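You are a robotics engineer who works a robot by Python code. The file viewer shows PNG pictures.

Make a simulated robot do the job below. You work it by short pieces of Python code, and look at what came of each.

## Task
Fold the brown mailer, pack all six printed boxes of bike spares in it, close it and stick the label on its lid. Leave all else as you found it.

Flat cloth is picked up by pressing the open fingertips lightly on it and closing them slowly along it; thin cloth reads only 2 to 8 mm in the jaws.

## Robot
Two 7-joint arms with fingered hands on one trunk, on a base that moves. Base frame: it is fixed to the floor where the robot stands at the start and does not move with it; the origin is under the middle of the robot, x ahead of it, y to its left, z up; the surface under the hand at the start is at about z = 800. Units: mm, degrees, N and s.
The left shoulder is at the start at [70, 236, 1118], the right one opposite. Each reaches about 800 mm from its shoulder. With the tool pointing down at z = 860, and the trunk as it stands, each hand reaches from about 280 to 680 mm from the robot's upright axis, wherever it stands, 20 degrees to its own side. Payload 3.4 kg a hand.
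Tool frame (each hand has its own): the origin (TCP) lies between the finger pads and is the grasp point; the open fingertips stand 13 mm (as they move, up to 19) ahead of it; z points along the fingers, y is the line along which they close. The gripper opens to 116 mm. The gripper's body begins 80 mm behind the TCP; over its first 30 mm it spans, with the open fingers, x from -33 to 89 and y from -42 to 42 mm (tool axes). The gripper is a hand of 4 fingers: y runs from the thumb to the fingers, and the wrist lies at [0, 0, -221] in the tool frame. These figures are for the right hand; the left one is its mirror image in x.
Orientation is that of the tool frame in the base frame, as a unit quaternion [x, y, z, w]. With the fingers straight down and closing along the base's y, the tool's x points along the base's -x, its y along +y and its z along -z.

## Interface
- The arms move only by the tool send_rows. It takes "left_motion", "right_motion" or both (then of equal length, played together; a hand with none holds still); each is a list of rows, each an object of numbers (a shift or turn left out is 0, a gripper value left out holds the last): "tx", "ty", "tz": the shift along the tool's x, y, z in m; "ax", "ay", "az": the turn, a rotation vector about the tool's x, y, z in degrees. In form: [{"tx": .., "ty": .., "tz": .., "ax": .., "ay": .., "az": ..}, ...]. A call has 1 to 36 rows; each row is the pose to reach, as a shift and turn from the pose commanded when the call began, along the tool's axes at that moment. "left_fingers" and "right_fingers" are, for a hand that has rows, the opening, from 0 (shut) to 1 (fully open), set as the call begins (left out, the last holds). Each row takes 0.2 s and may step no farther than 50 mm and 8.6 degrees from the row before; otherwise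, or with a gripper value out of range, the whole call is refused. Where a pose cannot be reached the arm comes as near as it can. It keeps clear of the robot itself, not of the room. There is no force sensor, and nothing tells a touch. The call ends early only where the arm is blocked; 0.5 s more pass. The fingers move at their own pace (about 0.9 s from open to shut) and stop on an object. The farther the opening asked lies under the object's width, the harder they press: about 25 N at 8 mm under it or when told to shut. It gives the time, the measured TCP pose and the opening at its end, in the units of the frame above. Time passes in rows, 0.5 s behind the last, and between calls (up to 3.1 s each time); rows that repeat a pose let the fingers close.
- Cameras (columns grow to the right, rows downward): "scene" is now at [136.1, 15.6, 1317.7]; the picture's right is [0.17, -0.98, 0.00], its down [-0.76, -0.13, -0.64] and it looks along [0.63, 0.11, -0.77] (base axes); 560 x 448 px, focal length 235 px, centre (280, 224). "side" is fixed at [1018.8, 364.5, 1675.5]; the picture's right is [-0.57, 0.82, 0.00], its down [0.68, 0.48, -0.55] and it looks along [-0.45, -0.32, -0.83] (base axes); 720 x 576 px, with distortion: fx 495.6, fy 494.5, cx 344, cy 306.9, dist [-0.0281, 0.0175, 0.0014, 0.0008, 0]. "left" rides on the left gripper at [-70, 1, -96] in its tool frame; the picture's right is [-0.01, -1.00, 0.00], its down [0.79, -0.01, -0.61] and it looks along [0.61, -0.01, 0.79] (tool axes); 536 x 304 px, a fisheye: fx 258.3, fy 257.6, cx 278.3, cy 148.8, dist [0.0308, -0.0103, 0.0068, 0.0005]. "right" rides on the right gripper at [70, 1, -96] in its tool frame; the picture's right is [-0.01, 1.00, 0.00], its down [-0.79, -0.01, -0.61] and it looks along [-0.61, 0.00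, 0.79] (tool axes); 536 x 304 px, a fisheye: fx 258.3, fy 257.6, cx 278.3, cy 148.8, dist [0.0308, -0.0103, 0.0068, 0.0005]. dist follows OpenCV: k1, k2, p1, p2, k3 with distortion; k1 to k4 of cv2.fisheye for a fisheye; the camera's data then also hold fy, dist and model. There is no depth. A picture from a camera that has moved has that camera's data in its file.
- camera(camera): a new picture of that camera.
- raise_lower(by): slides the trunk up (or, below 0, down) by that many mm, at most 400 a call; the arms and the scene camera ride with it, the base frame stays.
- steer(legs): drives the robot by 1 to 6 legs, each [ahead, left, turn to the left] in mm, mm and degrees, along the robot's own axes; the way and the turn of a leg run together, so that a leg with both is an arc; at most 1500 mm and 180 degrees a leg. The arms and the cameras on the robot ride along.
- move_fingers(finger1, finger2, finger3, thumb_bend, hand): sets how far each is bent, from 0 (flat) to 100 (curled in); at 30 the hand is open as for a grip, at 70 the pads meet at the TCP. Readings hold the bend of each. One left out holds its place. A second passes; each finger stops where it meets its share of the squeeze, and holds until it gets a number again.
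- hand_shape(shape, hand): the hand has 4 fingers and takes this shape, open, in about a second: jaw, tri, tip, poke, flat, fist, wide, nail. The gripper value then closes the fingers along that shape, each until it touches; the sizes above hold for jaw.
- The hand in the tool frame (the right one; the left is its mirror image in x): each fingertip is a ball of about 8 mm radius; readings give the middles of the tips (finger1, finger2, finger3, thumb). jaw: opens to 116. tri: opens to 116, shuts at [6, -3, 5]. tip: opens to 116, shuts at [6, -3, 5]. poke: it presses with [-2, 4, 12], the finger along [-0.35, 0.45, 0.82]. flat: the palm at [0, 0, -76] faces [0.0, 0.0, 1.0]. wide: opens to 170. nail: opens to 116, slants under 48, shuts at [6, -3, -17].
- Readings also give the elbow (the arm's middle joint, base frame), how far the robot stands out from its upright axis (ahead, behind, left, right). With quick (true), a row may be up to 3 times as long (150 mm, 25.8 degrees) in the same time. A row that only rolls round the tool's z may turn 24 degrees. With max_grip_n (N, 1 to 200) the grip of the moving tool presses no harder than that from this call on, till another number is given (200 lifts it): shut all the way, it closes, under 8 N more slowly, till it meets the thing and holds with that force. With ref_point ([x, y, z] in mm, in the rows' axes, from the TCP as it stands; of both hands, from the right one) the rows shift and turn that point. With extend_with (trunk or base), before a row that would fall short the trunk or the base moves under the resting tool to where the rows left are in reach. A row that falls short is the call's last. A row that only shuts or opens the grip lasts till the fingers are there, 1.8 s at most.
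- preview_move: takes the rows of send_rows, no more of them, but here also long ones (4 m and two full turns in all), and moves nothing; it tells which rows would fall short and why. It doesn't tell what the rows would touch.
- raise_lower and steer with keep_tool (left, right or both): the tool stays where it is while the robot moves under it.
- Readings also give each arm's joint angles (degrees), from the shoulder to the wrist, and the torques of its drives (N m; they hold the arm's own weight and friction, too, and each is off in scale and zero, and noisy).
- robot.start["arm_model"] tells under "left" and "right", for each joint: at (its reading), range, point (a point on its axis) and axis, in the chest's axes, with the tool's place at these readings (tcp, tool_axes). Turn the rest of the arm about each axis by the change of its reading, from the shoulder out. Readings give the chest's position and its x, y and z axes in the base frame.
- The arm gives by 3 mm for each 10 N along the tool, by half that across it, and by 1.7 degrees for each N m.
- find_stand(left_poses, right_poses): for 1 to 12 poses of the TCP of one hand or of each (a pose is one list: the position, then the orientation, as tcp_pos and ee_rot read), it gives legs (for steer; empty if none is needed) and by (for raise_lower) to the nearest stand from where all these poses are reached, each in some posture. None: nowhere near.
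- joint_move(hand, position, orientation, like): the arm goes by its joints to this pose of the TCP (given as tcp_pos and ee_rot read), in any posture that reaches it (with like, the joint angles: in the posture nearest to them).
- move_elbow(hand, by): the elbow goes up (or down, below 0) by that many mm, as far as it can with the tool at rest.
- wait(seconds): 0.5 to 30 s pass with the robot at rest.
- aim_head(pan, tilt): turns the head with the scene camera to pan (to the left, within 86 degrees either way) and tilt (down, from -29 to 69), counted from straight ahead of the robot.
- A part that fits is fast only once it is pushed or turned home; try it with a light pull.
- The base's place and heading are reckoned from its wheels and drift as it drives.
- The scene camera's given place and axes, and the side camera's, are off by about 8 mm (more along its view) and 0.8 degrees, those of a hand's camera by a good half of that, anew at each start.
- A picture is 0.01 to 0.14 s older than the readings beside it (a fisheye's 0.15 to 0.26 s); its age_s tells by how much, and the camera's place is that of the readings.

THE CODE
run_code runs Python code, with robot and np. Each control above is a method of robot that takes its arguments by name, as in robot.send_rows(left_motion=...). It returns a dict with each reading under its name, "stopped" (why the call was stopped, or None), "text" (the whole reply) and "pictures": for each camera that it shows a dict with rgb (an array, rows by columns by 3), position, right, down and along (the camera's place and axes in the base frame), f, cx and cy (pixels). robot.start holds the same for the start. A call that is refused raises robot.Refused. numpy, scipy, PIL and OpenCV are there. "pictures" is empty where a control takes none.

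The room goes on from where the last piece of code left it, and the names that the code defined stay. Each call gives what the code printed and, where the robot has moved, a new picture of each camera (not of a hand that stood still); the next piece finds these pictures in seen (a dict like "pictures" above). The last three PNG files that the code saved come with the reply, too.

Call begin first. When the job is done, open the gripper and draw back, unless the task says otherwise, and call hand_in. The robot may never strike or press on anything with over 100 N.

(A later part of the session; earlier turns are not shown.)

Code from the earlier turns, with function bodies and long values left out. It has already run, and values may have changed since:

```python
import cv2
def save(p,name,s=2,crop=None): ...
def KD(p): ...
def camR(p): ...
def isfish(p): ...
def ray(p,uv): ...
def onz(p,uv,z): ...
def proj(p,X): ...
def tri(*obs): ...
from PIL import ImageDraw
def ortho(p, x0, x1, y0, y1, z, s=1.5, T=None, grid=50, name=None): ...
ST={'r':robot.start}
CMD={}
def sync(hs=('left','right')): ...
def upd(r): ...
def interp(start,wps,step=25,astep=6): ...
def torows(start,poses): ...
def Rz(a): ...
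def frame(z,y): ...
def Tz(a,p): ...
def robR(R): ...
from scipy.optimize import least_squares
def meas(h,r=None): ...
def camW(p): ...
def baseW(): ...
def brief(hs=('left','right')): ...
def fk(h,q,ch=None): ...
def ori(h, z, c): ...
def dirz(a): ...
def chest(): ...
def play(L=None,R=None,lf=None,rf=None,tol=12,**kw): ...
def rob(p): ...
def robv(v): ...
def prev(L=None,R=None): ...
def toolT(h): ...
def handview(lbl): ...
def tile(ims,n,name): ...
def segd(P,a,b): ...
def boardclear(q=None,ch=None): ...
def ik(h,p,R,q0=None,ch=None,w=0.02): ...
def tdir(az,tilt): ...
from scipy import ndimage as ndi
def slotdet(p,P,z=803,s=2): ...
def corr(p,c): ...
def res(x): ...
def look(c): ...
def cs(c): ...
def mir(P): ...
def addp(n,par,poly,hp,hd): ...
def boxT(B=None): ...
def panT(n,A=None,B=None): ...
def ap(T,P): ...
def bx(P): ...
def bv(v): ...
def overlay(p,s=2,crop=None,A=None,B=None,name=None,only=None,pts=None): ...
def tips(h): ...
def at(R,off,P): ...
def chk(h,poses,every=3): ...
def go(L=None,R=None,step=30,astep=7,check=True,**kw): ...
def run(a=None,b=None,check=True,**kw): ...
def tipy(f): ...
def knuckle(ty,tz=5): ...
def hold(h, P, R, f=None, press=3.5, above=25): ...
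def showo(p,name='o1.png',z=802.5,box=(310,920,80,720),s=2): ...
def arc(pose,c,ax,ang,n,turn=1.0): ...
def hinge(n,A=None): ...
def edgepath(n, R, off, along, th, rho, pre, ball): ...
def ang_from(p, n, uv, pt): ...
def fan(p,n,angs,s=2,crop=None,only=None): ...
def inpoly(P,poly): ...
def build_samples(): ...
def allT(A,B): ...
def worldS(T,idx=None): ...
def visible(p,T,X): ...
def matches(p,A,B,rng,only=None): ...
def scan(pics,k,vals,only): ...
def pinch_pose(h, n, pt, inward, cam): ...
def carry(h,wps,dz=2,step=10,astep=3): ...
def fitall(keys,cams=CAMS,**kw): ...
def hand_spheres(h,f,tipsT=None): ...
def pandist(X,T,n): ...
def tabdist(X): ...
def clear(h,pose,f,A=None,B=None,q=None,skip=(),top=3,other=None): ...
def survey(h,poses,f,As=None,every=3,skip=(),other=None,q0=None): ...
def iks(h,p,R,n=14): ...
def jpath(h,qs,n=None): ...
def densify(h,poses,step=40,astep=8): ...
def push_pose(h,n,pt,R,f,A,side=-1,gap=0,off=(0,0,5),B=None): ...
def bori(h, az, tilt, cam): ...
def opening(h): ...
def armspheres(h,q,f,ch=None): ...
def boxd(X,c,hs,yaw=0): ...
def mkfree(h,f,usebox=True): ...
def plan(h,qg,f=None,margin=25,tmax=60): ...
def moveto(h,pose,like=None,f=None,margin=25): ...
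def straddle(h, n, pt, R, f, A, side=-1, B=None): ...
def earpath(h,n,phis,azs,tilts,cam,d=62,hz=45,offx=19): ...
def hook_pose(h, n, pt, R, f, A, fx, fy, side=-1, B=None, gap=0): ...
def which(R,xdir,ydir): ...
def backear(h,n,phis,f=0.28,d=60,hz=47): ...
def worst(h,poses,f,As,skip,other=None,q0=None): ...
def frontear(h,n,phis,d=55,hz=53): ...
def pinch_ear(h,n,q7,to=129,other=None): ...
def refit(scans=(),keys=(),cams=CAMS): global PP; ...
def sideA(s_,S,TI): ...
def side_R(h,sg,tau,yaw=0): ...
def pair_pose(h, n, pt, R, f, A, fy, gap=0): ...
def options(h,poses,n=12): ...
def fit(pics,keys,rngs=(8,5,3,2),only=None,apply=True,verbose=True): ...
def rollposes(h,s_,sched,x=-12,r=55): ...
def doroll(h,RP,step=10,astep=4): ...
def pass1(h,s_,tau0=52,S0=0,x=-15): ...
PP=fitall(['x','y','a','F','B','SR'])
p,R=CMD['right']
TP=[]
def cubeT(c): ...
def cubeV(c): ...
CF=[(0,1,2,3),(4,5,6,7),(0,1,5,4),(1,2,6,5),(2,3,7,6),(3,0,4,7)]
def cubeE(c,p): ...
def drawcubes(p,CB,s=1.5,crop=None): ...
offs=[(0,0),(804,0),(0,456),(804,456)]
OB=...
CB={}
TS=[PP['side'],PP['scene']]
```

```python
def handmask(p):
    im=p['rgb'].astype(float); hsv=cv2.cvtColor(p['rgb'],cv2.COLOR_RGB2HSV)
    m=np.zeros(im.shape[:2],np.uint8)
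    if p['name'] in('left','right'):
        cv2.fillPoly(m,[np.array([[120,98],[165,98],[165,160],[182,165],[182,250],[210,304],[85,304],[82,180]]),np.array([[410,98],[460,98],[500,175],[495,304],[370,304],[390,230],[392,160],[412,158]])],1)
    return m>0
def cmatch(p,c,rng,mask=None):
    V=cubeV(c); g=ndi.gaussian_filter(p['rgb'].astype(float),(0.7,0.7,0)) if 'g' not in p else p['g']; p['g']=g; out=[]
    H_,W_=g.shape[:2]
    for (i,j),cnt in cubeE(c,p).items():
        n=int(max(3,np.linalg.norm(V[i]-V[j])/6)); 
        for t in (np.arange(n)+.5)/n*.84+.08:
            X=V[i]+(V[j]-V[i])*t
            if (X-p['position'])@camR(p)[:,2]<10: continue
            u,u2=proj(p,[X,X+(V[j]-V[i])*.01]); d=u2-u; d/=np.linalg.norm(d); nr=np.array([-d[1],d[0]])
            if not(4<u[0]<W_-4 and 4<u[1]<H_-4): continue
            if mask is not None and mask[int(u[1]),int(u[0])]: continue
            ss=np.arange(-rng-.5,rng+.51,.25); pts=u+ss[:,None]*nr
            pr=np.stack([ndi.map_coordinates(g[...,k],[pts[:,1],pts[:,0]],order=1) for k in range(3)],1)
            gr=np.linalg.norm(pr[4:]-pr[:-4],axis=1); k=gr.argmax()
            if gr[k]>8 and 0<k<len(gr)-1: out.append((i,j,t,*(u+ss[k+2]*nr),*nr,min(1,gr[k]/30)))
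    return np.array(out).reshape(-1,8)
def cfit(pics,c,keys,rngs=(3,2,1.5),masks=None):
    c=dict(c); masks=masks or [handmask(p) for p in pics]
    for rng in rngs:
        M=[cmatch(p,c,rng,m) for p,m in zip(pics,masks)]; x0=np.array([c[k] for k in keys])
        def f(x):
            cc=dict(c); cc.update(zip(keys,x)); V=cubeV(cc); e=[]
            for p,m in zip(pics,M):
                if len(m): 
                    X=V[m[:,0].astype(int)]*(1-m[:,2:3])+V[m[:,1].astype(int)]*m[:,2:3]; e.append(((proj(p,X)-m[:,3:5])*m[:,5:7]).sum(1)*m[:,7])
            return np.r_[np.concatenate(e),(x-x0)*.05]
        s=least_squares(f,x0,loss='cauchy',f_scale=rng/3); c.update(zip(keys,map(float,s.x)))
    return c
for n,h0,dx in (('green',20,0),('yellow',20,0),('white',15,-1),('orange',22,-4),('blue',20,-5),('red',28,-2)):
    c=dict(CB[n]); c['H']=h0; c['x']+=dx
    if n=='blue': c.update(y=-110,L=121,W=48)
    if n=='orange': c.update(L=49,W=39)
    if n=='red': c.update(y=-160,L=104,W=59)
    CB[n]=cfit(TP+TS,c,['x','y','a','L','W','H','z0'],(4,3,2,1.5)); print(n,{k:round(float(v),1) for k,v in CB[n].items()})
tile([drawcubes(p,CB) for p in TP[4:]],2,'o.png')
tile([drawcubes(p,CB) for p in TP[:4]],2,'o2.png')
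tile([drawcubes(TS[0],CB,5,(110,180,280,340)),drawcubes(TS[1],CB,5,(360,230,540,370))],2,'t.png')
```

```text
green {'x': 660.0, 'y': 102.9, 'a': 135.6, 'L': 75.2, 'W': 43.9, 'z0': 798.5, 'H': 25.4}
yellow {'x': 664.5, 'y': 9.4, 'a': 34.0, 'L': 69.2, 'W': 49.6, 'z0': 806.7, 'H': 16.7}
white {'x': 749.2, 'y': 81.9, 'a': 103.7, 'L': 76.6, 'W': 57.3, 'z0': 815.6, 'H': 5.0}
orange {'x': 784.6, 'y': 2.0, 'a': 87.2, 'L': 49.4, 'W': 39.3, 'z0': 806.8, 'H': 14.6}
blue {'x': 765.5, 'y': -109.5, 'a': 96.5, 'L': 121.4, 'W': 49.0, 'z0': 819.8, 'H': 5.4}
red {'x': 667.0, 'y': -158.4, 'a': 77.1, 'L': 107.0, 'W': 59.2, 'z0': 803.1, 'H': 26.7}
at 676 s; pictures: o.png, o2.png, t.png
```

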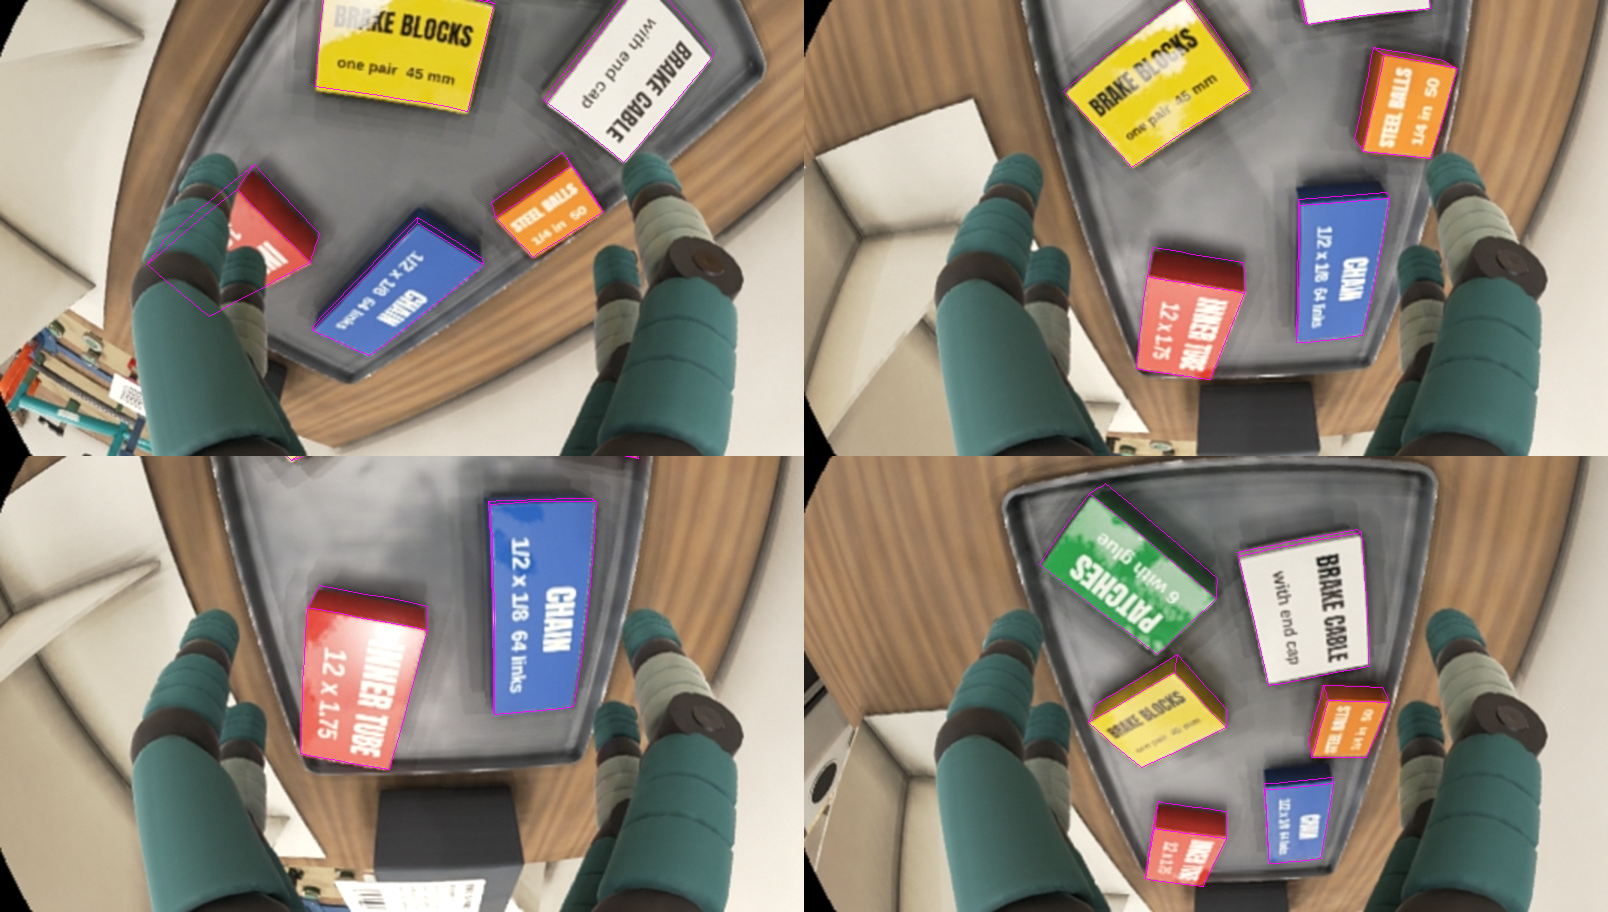

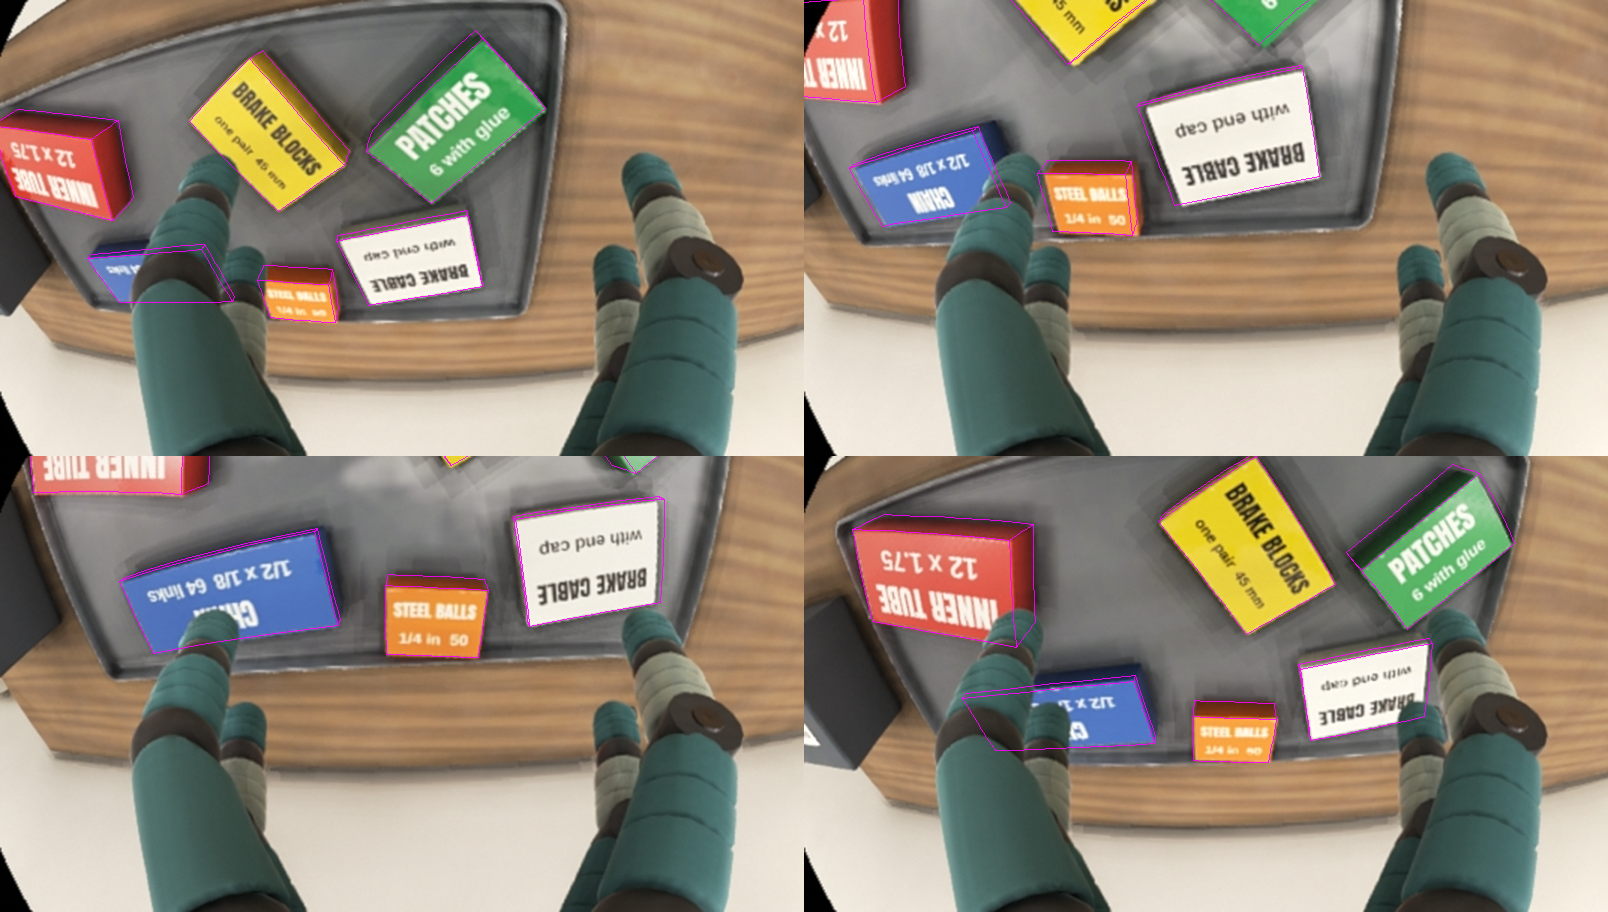

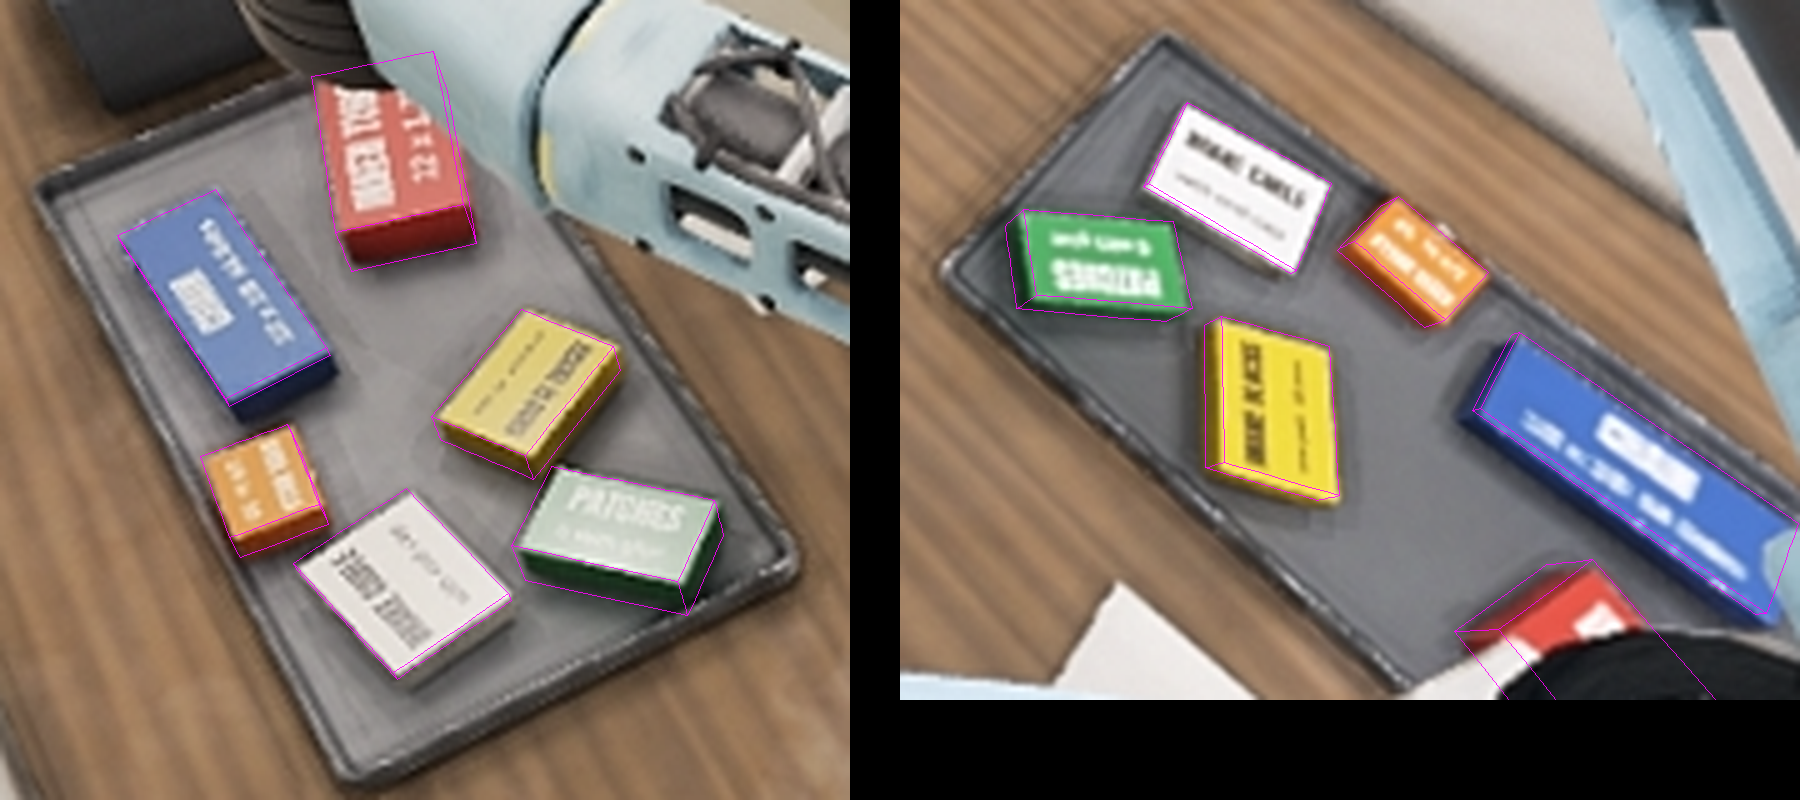

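```python
for n,c in CB.items():
    top=c['z0']+c['H']; c['z0']=804.; c['H']=top-804
# cross-sections through the rim, seen from several views, at candidate heights
ims=[]
for k in (2,3,5,6):
    ims.append(ortho(TP[k],590,840,-240,60,812,2.6,grid=20))
tile(ims,2,'o.png')
print([np.round(p['position']) for p in TP])
```

```text
[array([589.,  88., 991.]), array([671.,  79., 989.]), array([691.,  -4., 993.]), array([610.,  -2., 989.]), array([650.,  37., 990.]), array([697.,  60., 988.]), array([705., -19., 993.]), array([707., 170., 989.])]
at 676 s; pictures: o.png
```

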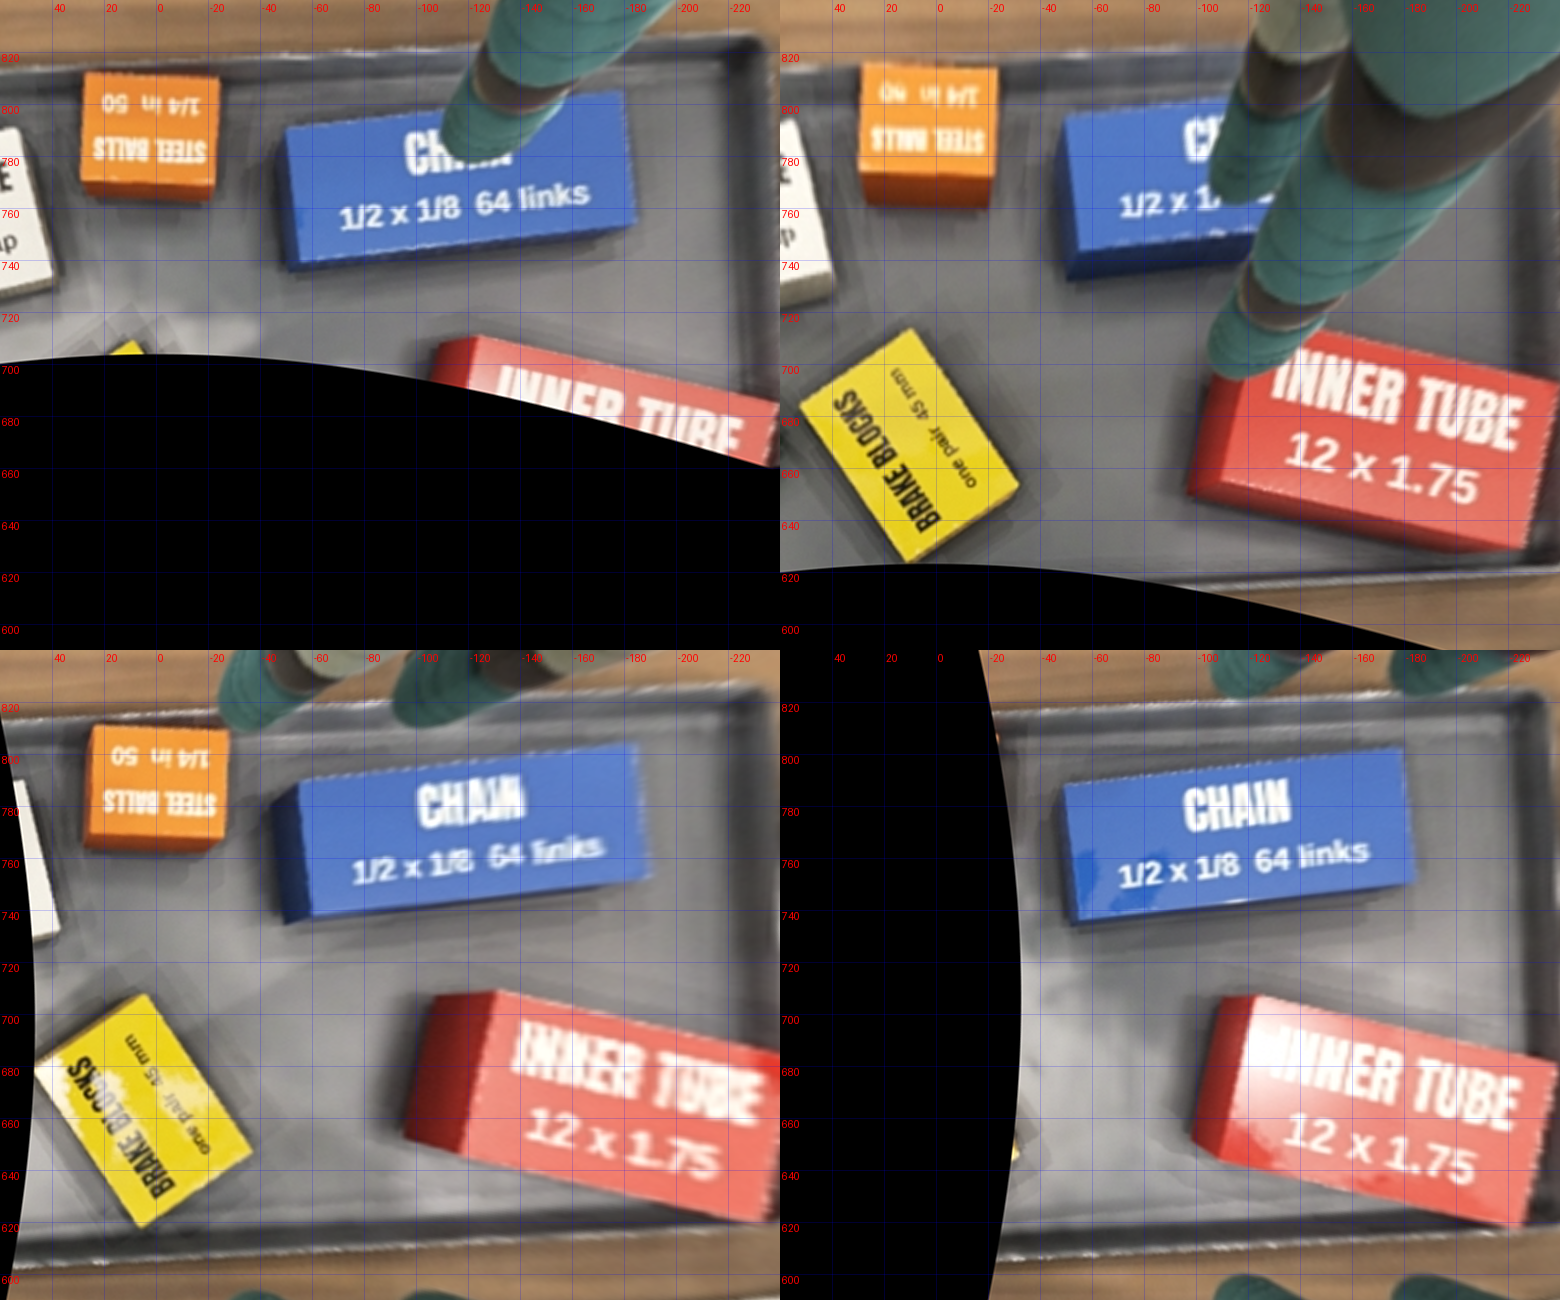

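```python
p,R=CMD['left']
Pk=bx([-40,215,150]); Rk=bori('left',0,0,[-.5,1,0])
print(clear('left',(Pk,Rk),1.0,q=ik('left',Pk,Rk)[0]), ik('left',Pk,Rk))
moveto('left',(Pk,Rk),f=None)
play(L=[CMD['left']]*2,lf=1.0)
def rimd(X):
    out=np.full(len(X),1e9)
    cs_=np.array([[601.5,163],[801,172],[818.5,-218],[619,-227]],float)
    for a,b in zip(cs_,np.roll(cs_,-1,0)):
        d=b-a; t=np.clip((X[:,:2]-a)@d/(d@d),0,1); h_=np.linalg.norm(X[:,:2]-a-t[:,None]*d,axis=1)
        out=np.minimum(out,np.hypot(np.maximum(h_-1.5,0),np.maximum(X[:,2]-822,0)))
    return out
def cubed(X,c): return boxd(X,[c['x'],c['y'],c['z0']+c['H']/2],[c['L']/2,c['W']/2,c['H']/2],c['a'])
def cclear(pose,f,skip=(),h='right'):
    S,G=hand_spheres(h,f); X=pose[1].apply(S[:,:3])+pose[0]
    o={n:round(float((cubed(X,c)-S[:,3]).min()),1) for n,c in CB.items() if n not in skip}; o['rim']=round(float((rimd(X)-S[:,3]).min()),1)
    return sorted(o.items(),key=lambda k:k[1])[:3]
def grasp(n,sg,u,v,depth):
    c=CB[n]; a=c['a']+(0 if sg>0 else 180); P=np.array([c['x'],c['y'],c['z0']+c['H']-depth+5])+dirz(a)*u+dirz(a+90)*v
    return P,ori('right',[0,0,-1],dirz(a))
for n,sg,u,v,dp,gap in (('red',1,22,-2,9,10),('blue',1,12,2,8,10),('green',1,8,0,9,12),('white',1,8,2,7.5,10),('yellow',-1,0,0,9,12)):
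    g=grasp(n,sg,u,v,dp); f=(CB[n]['W']+gap)/116; q=ik('right',*g)
    print(n,g[0].round(1),cclear(g,f),q[0].round(0),round(q[1],1),round(boardclear(q[0])))
I=ortho(TP[7],580,840,-260,200,822,2,grid=20); I2=ortho(TP[6],580,840,-260,200,822,2,grid=20)
for J in (I,I2):
    d=ImageDraw.Draw(J); d.line([((200-y)*2,(840-x)*2) for x,y in [[601.5,163],[801,172],[818.5,-218],[619,-227],[601.5,163]]],fill=(255,0,255))
tile([I,I2],1,'o.png')
```

```text
[(63, 'flL', 'tip'), (69, 'SL', 'tip'), (69, 'TL', 'tip')] (array([  62.09,   76.73,  -65.65,  119.35,   83.27,  -90.45, -110.29]), np.float64(0.008305455438286763), np.float64(0.005435357006901163))
red [ 673.8 -137.5  825.8] [('rim', 2.8), ('red', 3.0), ('blue', 13.0)] [  66.  132. -115.  133.   70.  -48.   68.] 0.0 36
blue [762.1 -97.8 822.2] [('rim', 0.0), ('blue', 3.0), ('red', 6.6)] [  71.  116. -109.  117.   80.  -54.   47.] 0.0 84
green [654.3 108.5 819.9] [('rim', -1.0), ('green', 6.0), ('white', 11.9)] [  70.   81. -105.  130.   64.  -67.   59.] 0.0 75
white [745.4  89.2 818.1] [('green', -7.7), ('rim', 2.2), ('white', 3.0)] [  72.   85. -102.  116.   74.  -64.   71.] 0.0 78
yellow [664.5   9.4 819.4] [('yellow', 6.0), ('green', 6.3), ('rim', 8.3)] [  60.  103. -102.  136.   62.  -58.  -33.] 0.0 70
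at 682 s; pictures: scene, left, side, o.png
```

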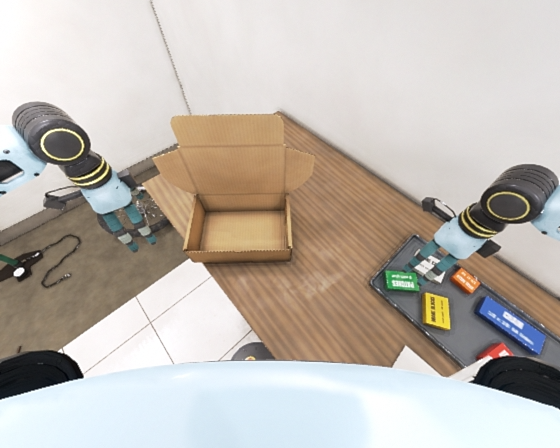

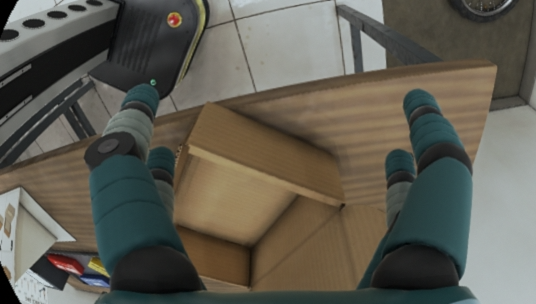

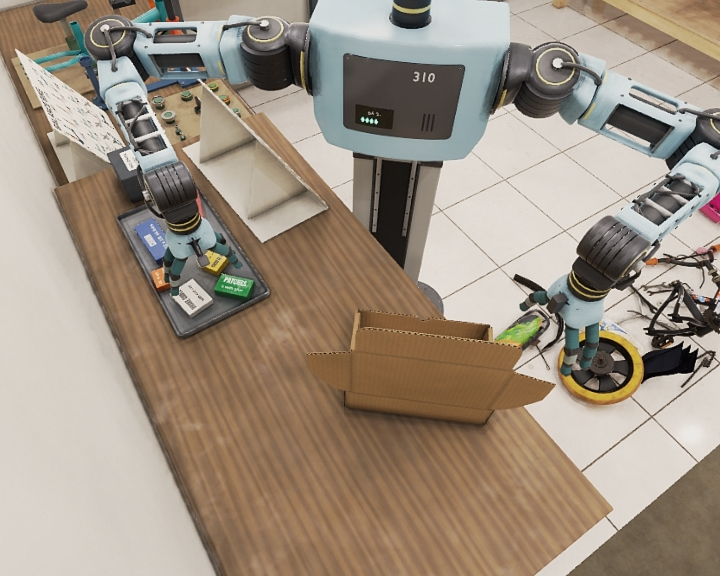

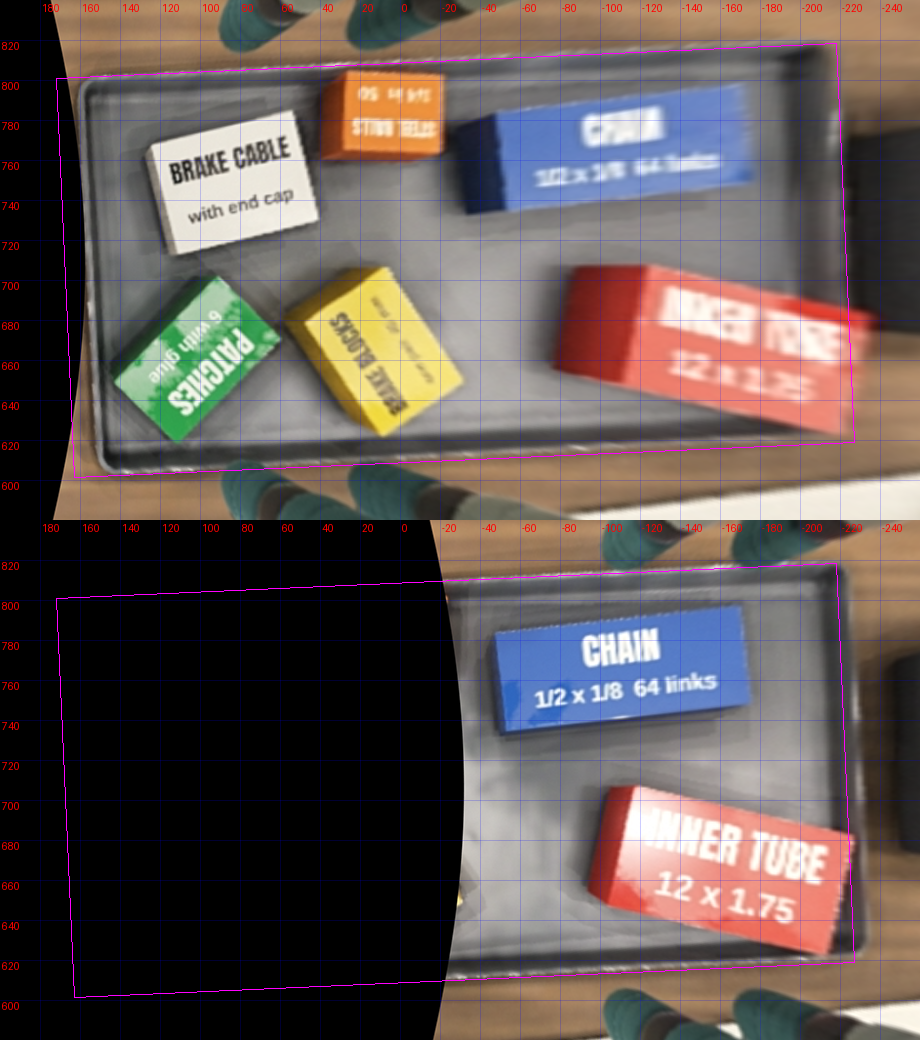

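```python
def rimd(X):
    out=np.full(len(X),1e9)
    cs_=np.array([[603,151],[801.5,159],[818.5,-221],[619,-230]],float)
    for a,b in zip(cs_,np.roll(cs_,-1,0)):
        d=b-a; t=np.clip((X[:,:2]-a)@d/(d@d),0,1); h_=np.linalg.norm(X[:,:2]-a-t[:,None]*d,axis=1)
        out=np.minimum(out,np.hypot(np.maximum(h_-1.5,0),np.maximum(X[:,2]-822,0)))
    return out
RF=bori('right',0,0,[-1,0,0])
go(R=[(np.array([620,200,930.]),ori('right',[0,0,-1],dirz(170))),(bx([-5,-124,125]),RF)],rf=0.45,step=45,astep=8.4)
upd(robot.wait(seconds=0.5))
refit(keys=['F','B','lid'])
tile([overlay(PP['left'],1.5),overlay(PP['right'],1.5)],2,'o.png'); brief()
```

```text
fit {'x': 435.3, 'y': 466.2, 'a': 52.0, 'F': 87.2, 'B': 86.7, 'lid': 1.6} n [238, 168, 248, 369]
l p [240.9 570.5 951. ] err [-1.5  2.2 -0.5] rerr 0.4 open 115.9 q [  60.   77.  -64.  120.   83.  -90. -110.] elb [ -55.  493. 1174.]
r p [531.7 389.8 926.8] err [0.3 2.1 0.3] rerr 0.4 open 51.7 q [ 85.  20. -94.  94.  85. -84. -18.] elb [ 677.  121. 1184.]
t 687.5 base [229.5  61.4  50.2] chestz 1207.2
at 687 s; pictures: scene, right, side, o.png
```

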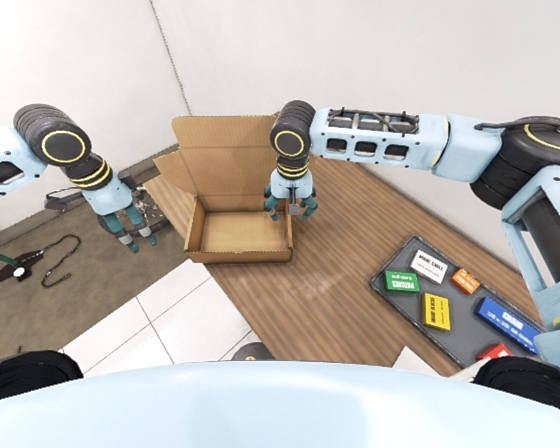

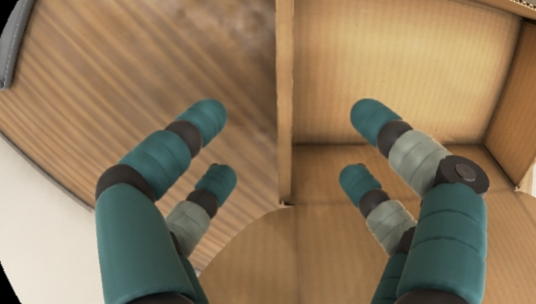

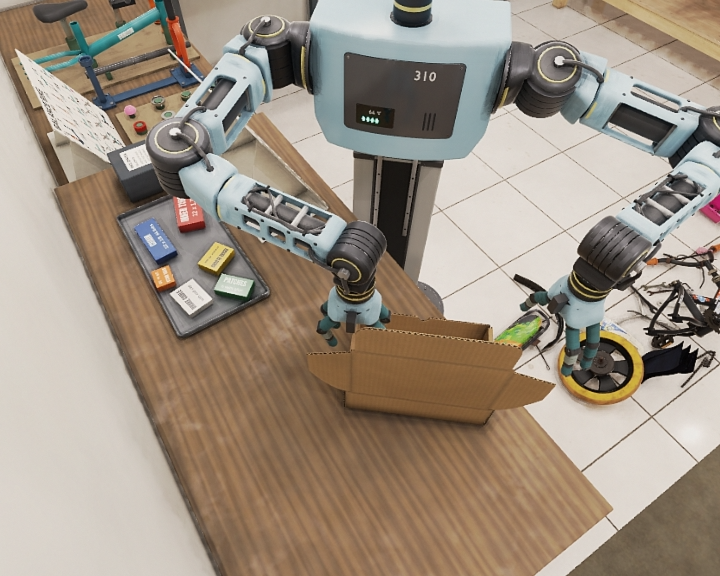

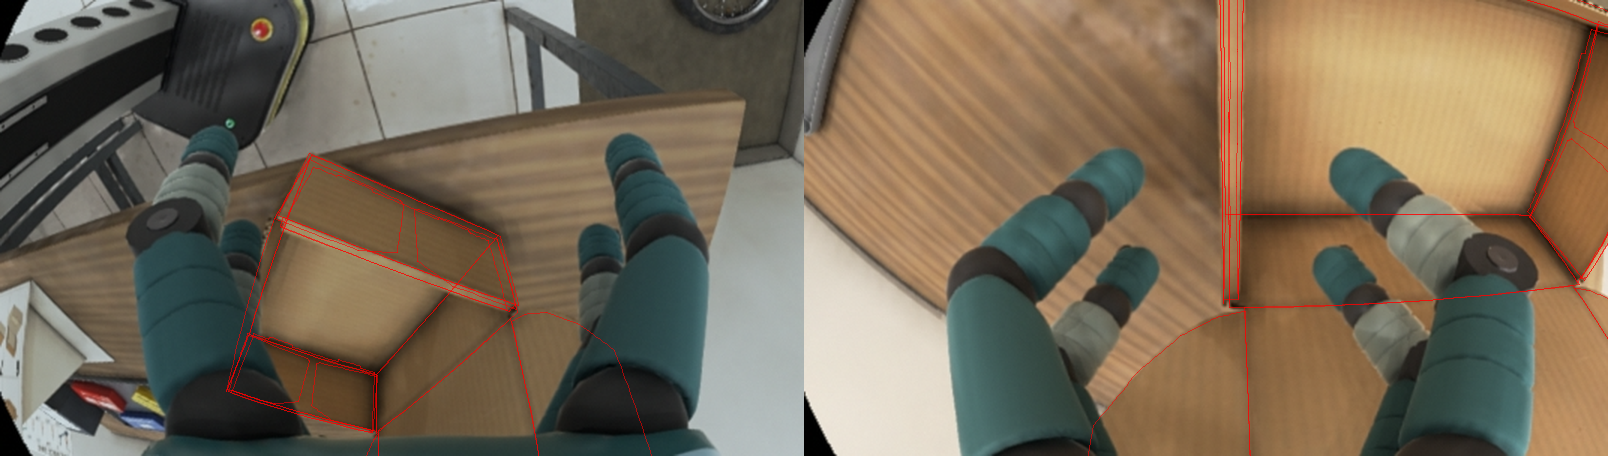

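```python
RF=bori('right',0,0,[-1,0,0])
go(R=[(bx([0,-124.5,100]),RF),(bx([0,-124.5,48]),RF)],step=20)
play(R=[CMD['right']]*3,rf=0.0,max_grip_n=12)
carry('right',[(510,405,50.5)],dz=0,step=12)
play(R=[CMD['right']]*3,rf=0.4)
p,R=CMD['right']; go(R=[(p+[0,0,85],R)])
upd(robot.wait(seconds=0.5))
refit(keys=['F','B','lid'])
tile([overlay(PP['left'],1.5),overlay(PP['right'],1.5),overlay(PP['side'],2.5,(240,280,560,460)),overlay(PP['scene'],4,(180,110,380,280))],2,'o.png'); brief()
```

```text
fit {'x': 509.1, 'y': 405.4, 'a': 50.4, 'F': 86.0, 'B': 86.3, 'lid': 2.2} n [172, 170, 267, 389]
l p [241.  570.2 951.1] err [-1.4  1.9 -0.4] rerr 0.4 open 115.9 q [  60.   77.  -64.  120.   83.  -91. -110.] elb [ -56.  491. 1171.]
r p [606.4 325.9 935. ] err [0.3 0.1 0.5] rerr 0.1 open 45.8 q [ 89.  39. -97. 106.  87. -83. -23.] elb [ 719.   41. 1195.]
t 696.9 base [229.5  61.4  50.2] chestz 1203.1
at 697 s; pictures: scene, right, side, o.png
```

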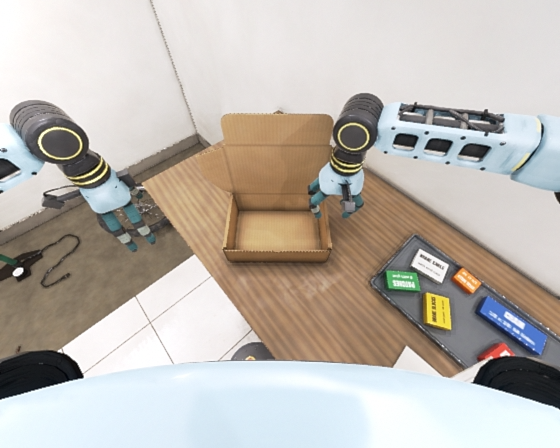

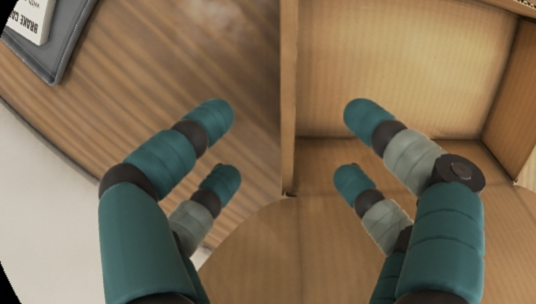

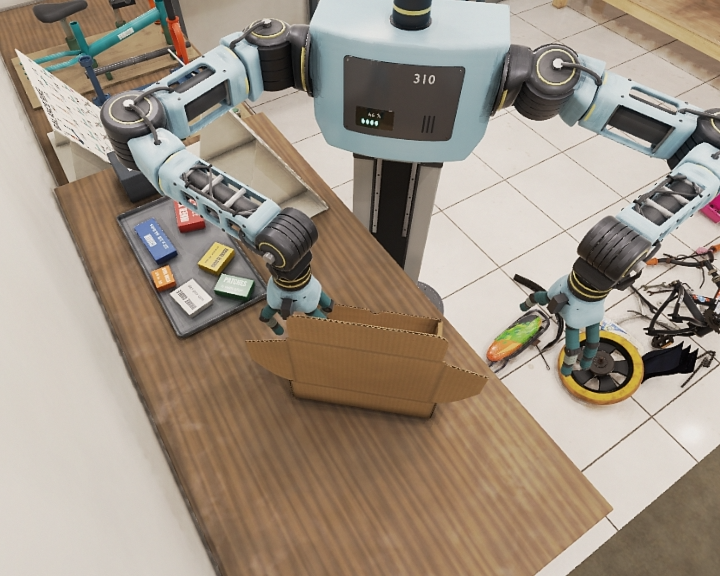

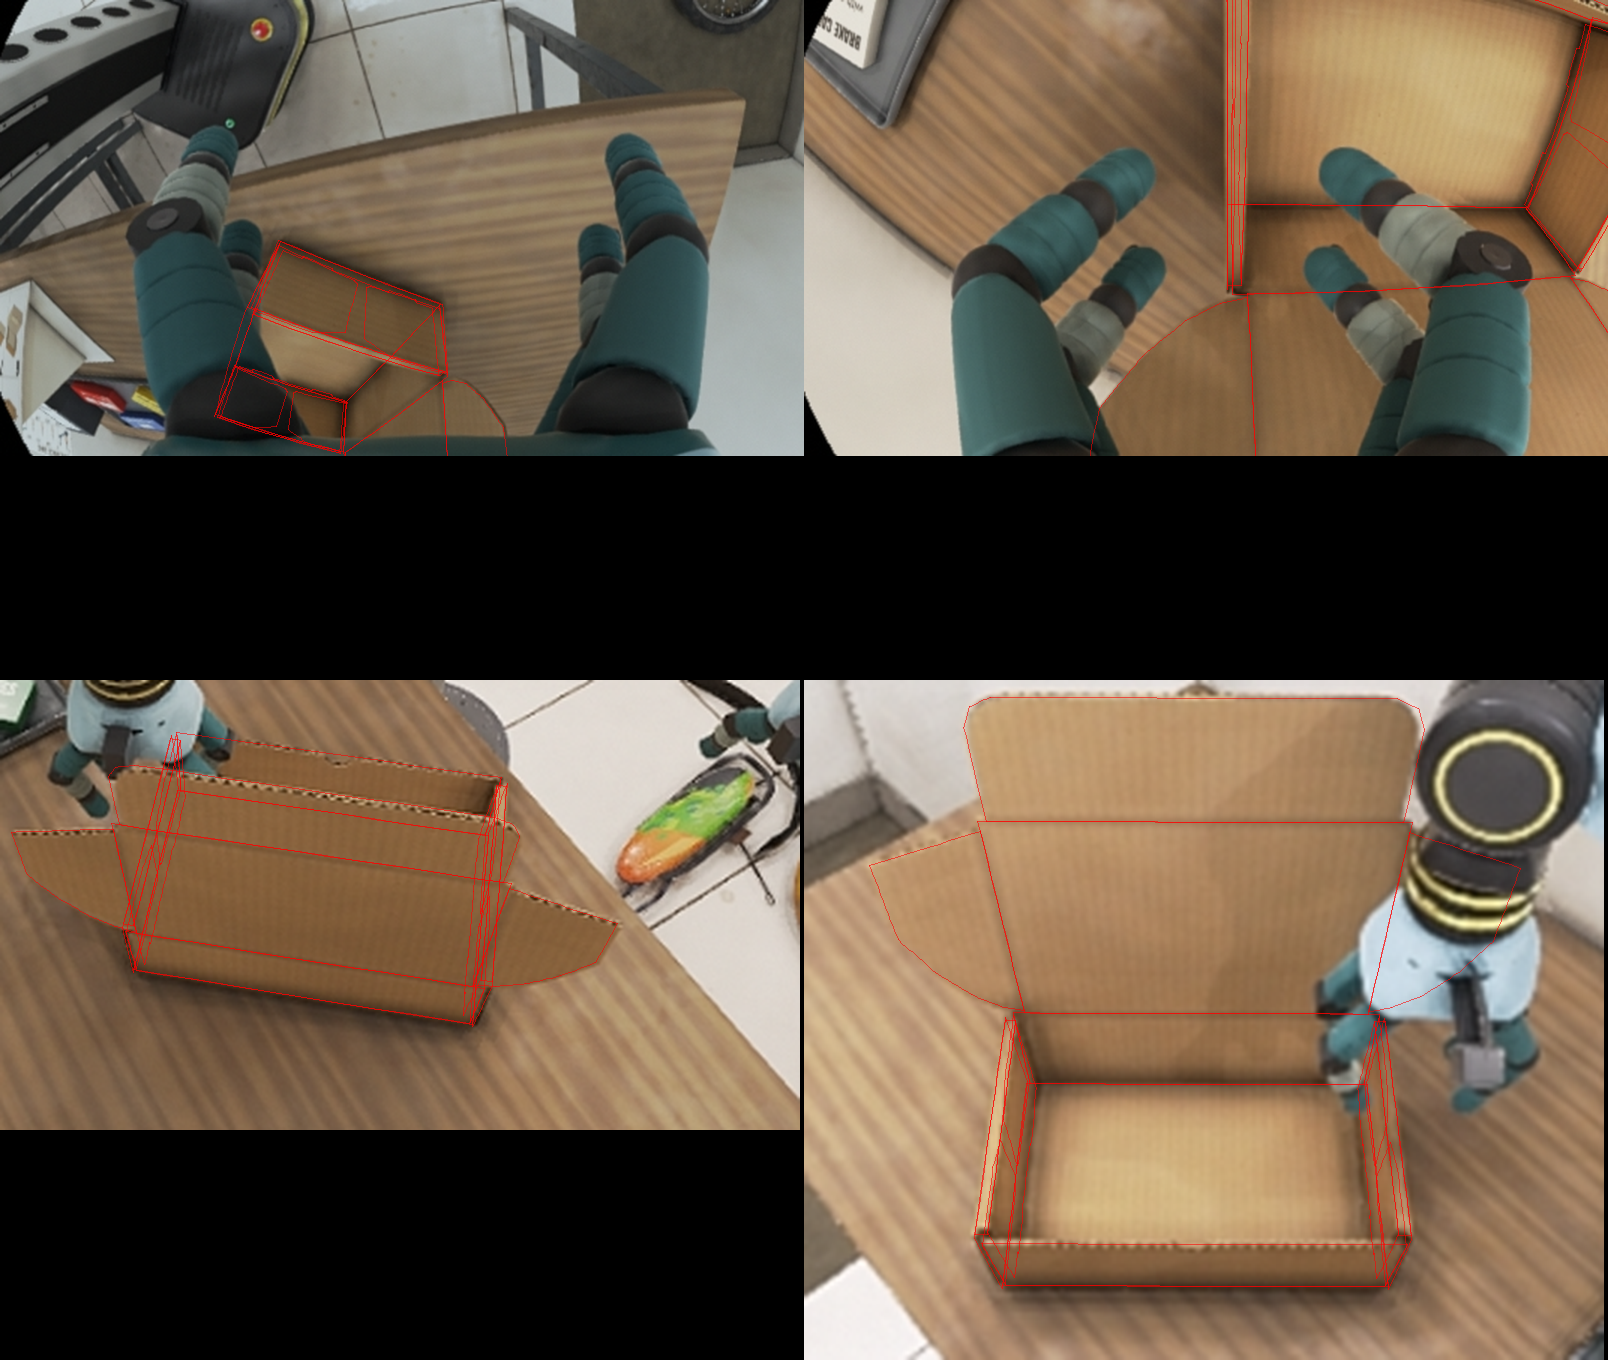

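```python
upd(robot.raise_lower(by=45)); sync()
RV=lambda az: ori('right',[0,0,-1],dirz(az))
def viaz(az0,az1,P0,P1,n=3):
    return [(P0+(P1-P0)*t,RV(az0+(az1-az0)*t)) for t in np.linspace(0,1,n+1)[1:]]
def camaz(): 
    v=CMD['right'][1].apply([1,0,0]); return np.degrees(np.arctan2(v[1],v[0]))%360
def goto_tray(n,sg,u,v,dp,gap,above=45):
    P,R=grasp(n,sg,u,v,dp); az=(CB[n]['a']+(0 if sg>0 else 180))%360; p0=CMD['right'][0]
    w=viaz(camaz(),az,p0,np.array([P[0],P[1],920.]))+[(P+[0,0,above],R)]
    go(R=w,rf=(CB[n]['W']+gap)/116,step=45,astep=8.4); upd(robot.wait(seconds=0.5))
    p=look('right'); c=cfit([p],CB[n],['x','y','a'],masks=[fingmask(p)])
    print('refit delta',[round(c[k]-CB[n][k],1) for k in 'xya'],'err',(meas('right')[0]-CMD['right'][0]).round(1),'board',round(boardclear()),np.round(ST['r']['right_joint angles']))
    return p,c
def fingmask(p,h=None):
    h=h or p['name']; P,R=meas(h); S,G=hand_spheres(h,opening(h)); m=np.zeros(p['rgb'].shape[:2],np.uint8)
    for s,g in zip(S,G):
        if g in('tip','dist','prox'):
            X=R.apply(s[:3])+P; d=np.linalg.norm(X-p['position']); u=proj(p,X)[0]; cv2.circle(m,(int(u[0]),int(u[1])),int(258*(s[3]+2.5)/d)+2,1,-1)
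    return m>0
p,c=goto_tray('red',1,22,-2,9,10)
drawcubes(p,CB,2.5).save('o.png')
```

```text
Traceback (most recent call last):
  File "code109", line 21, in <module>
    p,c=goto_tray('red',1,22,-2,9,10)
        ~~~~~~~~~^^^^^^^^^^^^^^^^^^^^
  File "code109", line 11, in goto_tray
    go(R=w,rf=(CB[n]['W']+gap)/116,step=45,astep=8.4); upd(robot.wait(seconds=0.5))
    ~~^^^^^^^^^^^^^^^^^^^^^^^^^^^^^^^^^^^^^^^^^^^^^^^
  File "code26", line 13, in go
    return run(a,b,check,**kw)
  File "code26", line 19, in run
    if w[0]>2 or w[1]>1.5 or cl<20: raise RuntimeError('plan fails %s %s clear %.0f q %s'%(h,np.round(w,1),cl,q.round(0)))
                                    ^^^^^^^^^^^^^^^^^^^^^^^^^^^^^^^^^^^^^^^^^^^^^^^^^^^^^^^^^^^^^^^^^^^^^^^^^^^^^^^^^^^^^^
RuntimeError: plan fails right [6.7 2.7] clear 58 q [  74.  135. -119.  133.   69.  -53.   65.]
at 698 s; pictures: scene, right, left, side
```

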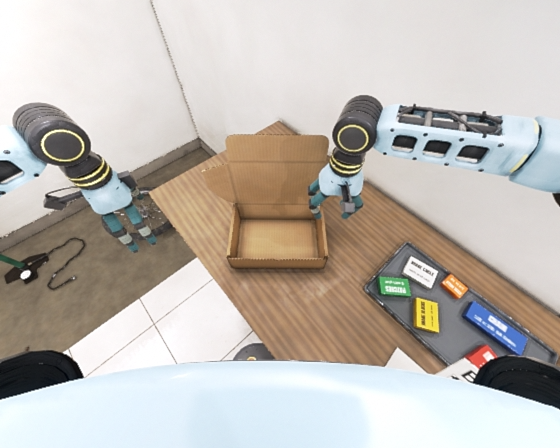

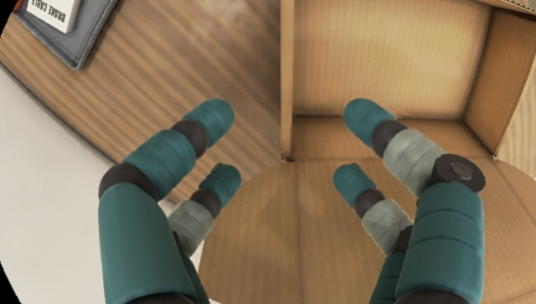

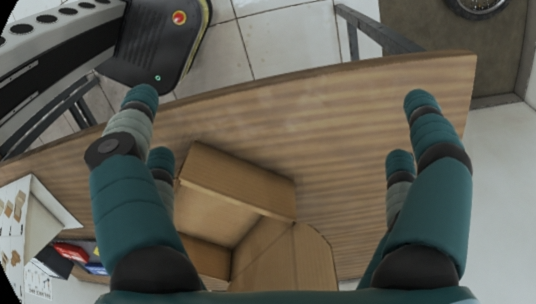

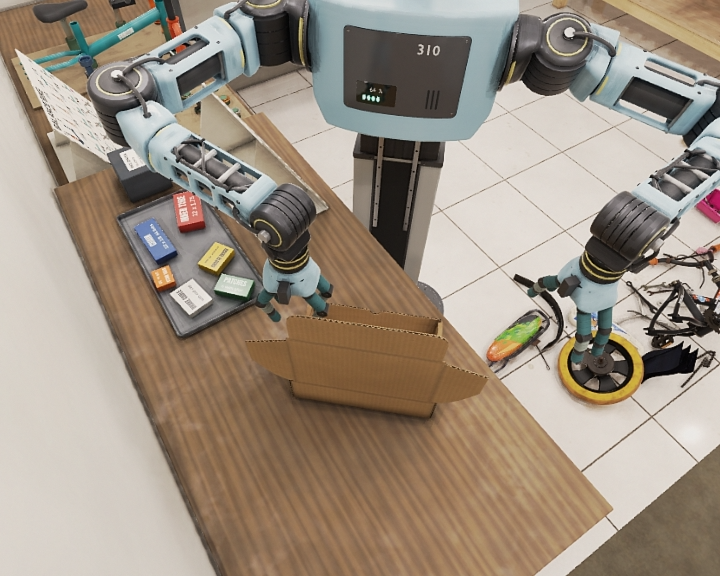

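```python
def goto_tray(n,sg,u,v,dp,gap,above=45):
    P,R=grasp(n,sg,u,v,dp); az=(CB[n]['a']+(0 if sg>0 else 180))%360; p0=CMD['right'][0]; a0=camaz()
    V=np.array([715,130,905.]); w=[]
    if p0[1]>200: w=viaz(a0,(a0+az)/2,p0,V); a0=(a0+az)/2; p0=V
    w+=viaz(a0,az,p0,np.array([max(P[0],705 if P[1]<60 else 0),P[1],885.]))+[(P+[0,0,above],R)]
    go(R=w,rf=(CB[n]['W']+gap)/116,step=45,astep=8.4); upd(robot.wait(seconds=0.5))
    p=look('right'); c=cfit([p],CB[n],['x','y','a'],masks=[fingmask(p)])
    print('refit delta',[round(c[k]-CB[n][k],1) for k in 'xya'],'err',(meas('right')[0]-CMD['right'][0]).round(1),'board',round(boardclear()),np.round(ST['r']['right_joint angles']))
    return p,c
p,c=goto_tray('red',1,22,-2,9,10)
drawcubes(p,CB,2.5).save('o.png')
```

```text
refit delta [0.7, -0.5, -0.0] err [-0.7 -1.8 -0.3] board 59 [  71.  135. -118.  133.   69.  -51.   65.]
at 705 s; pictures: scene, right, side, o.png
```

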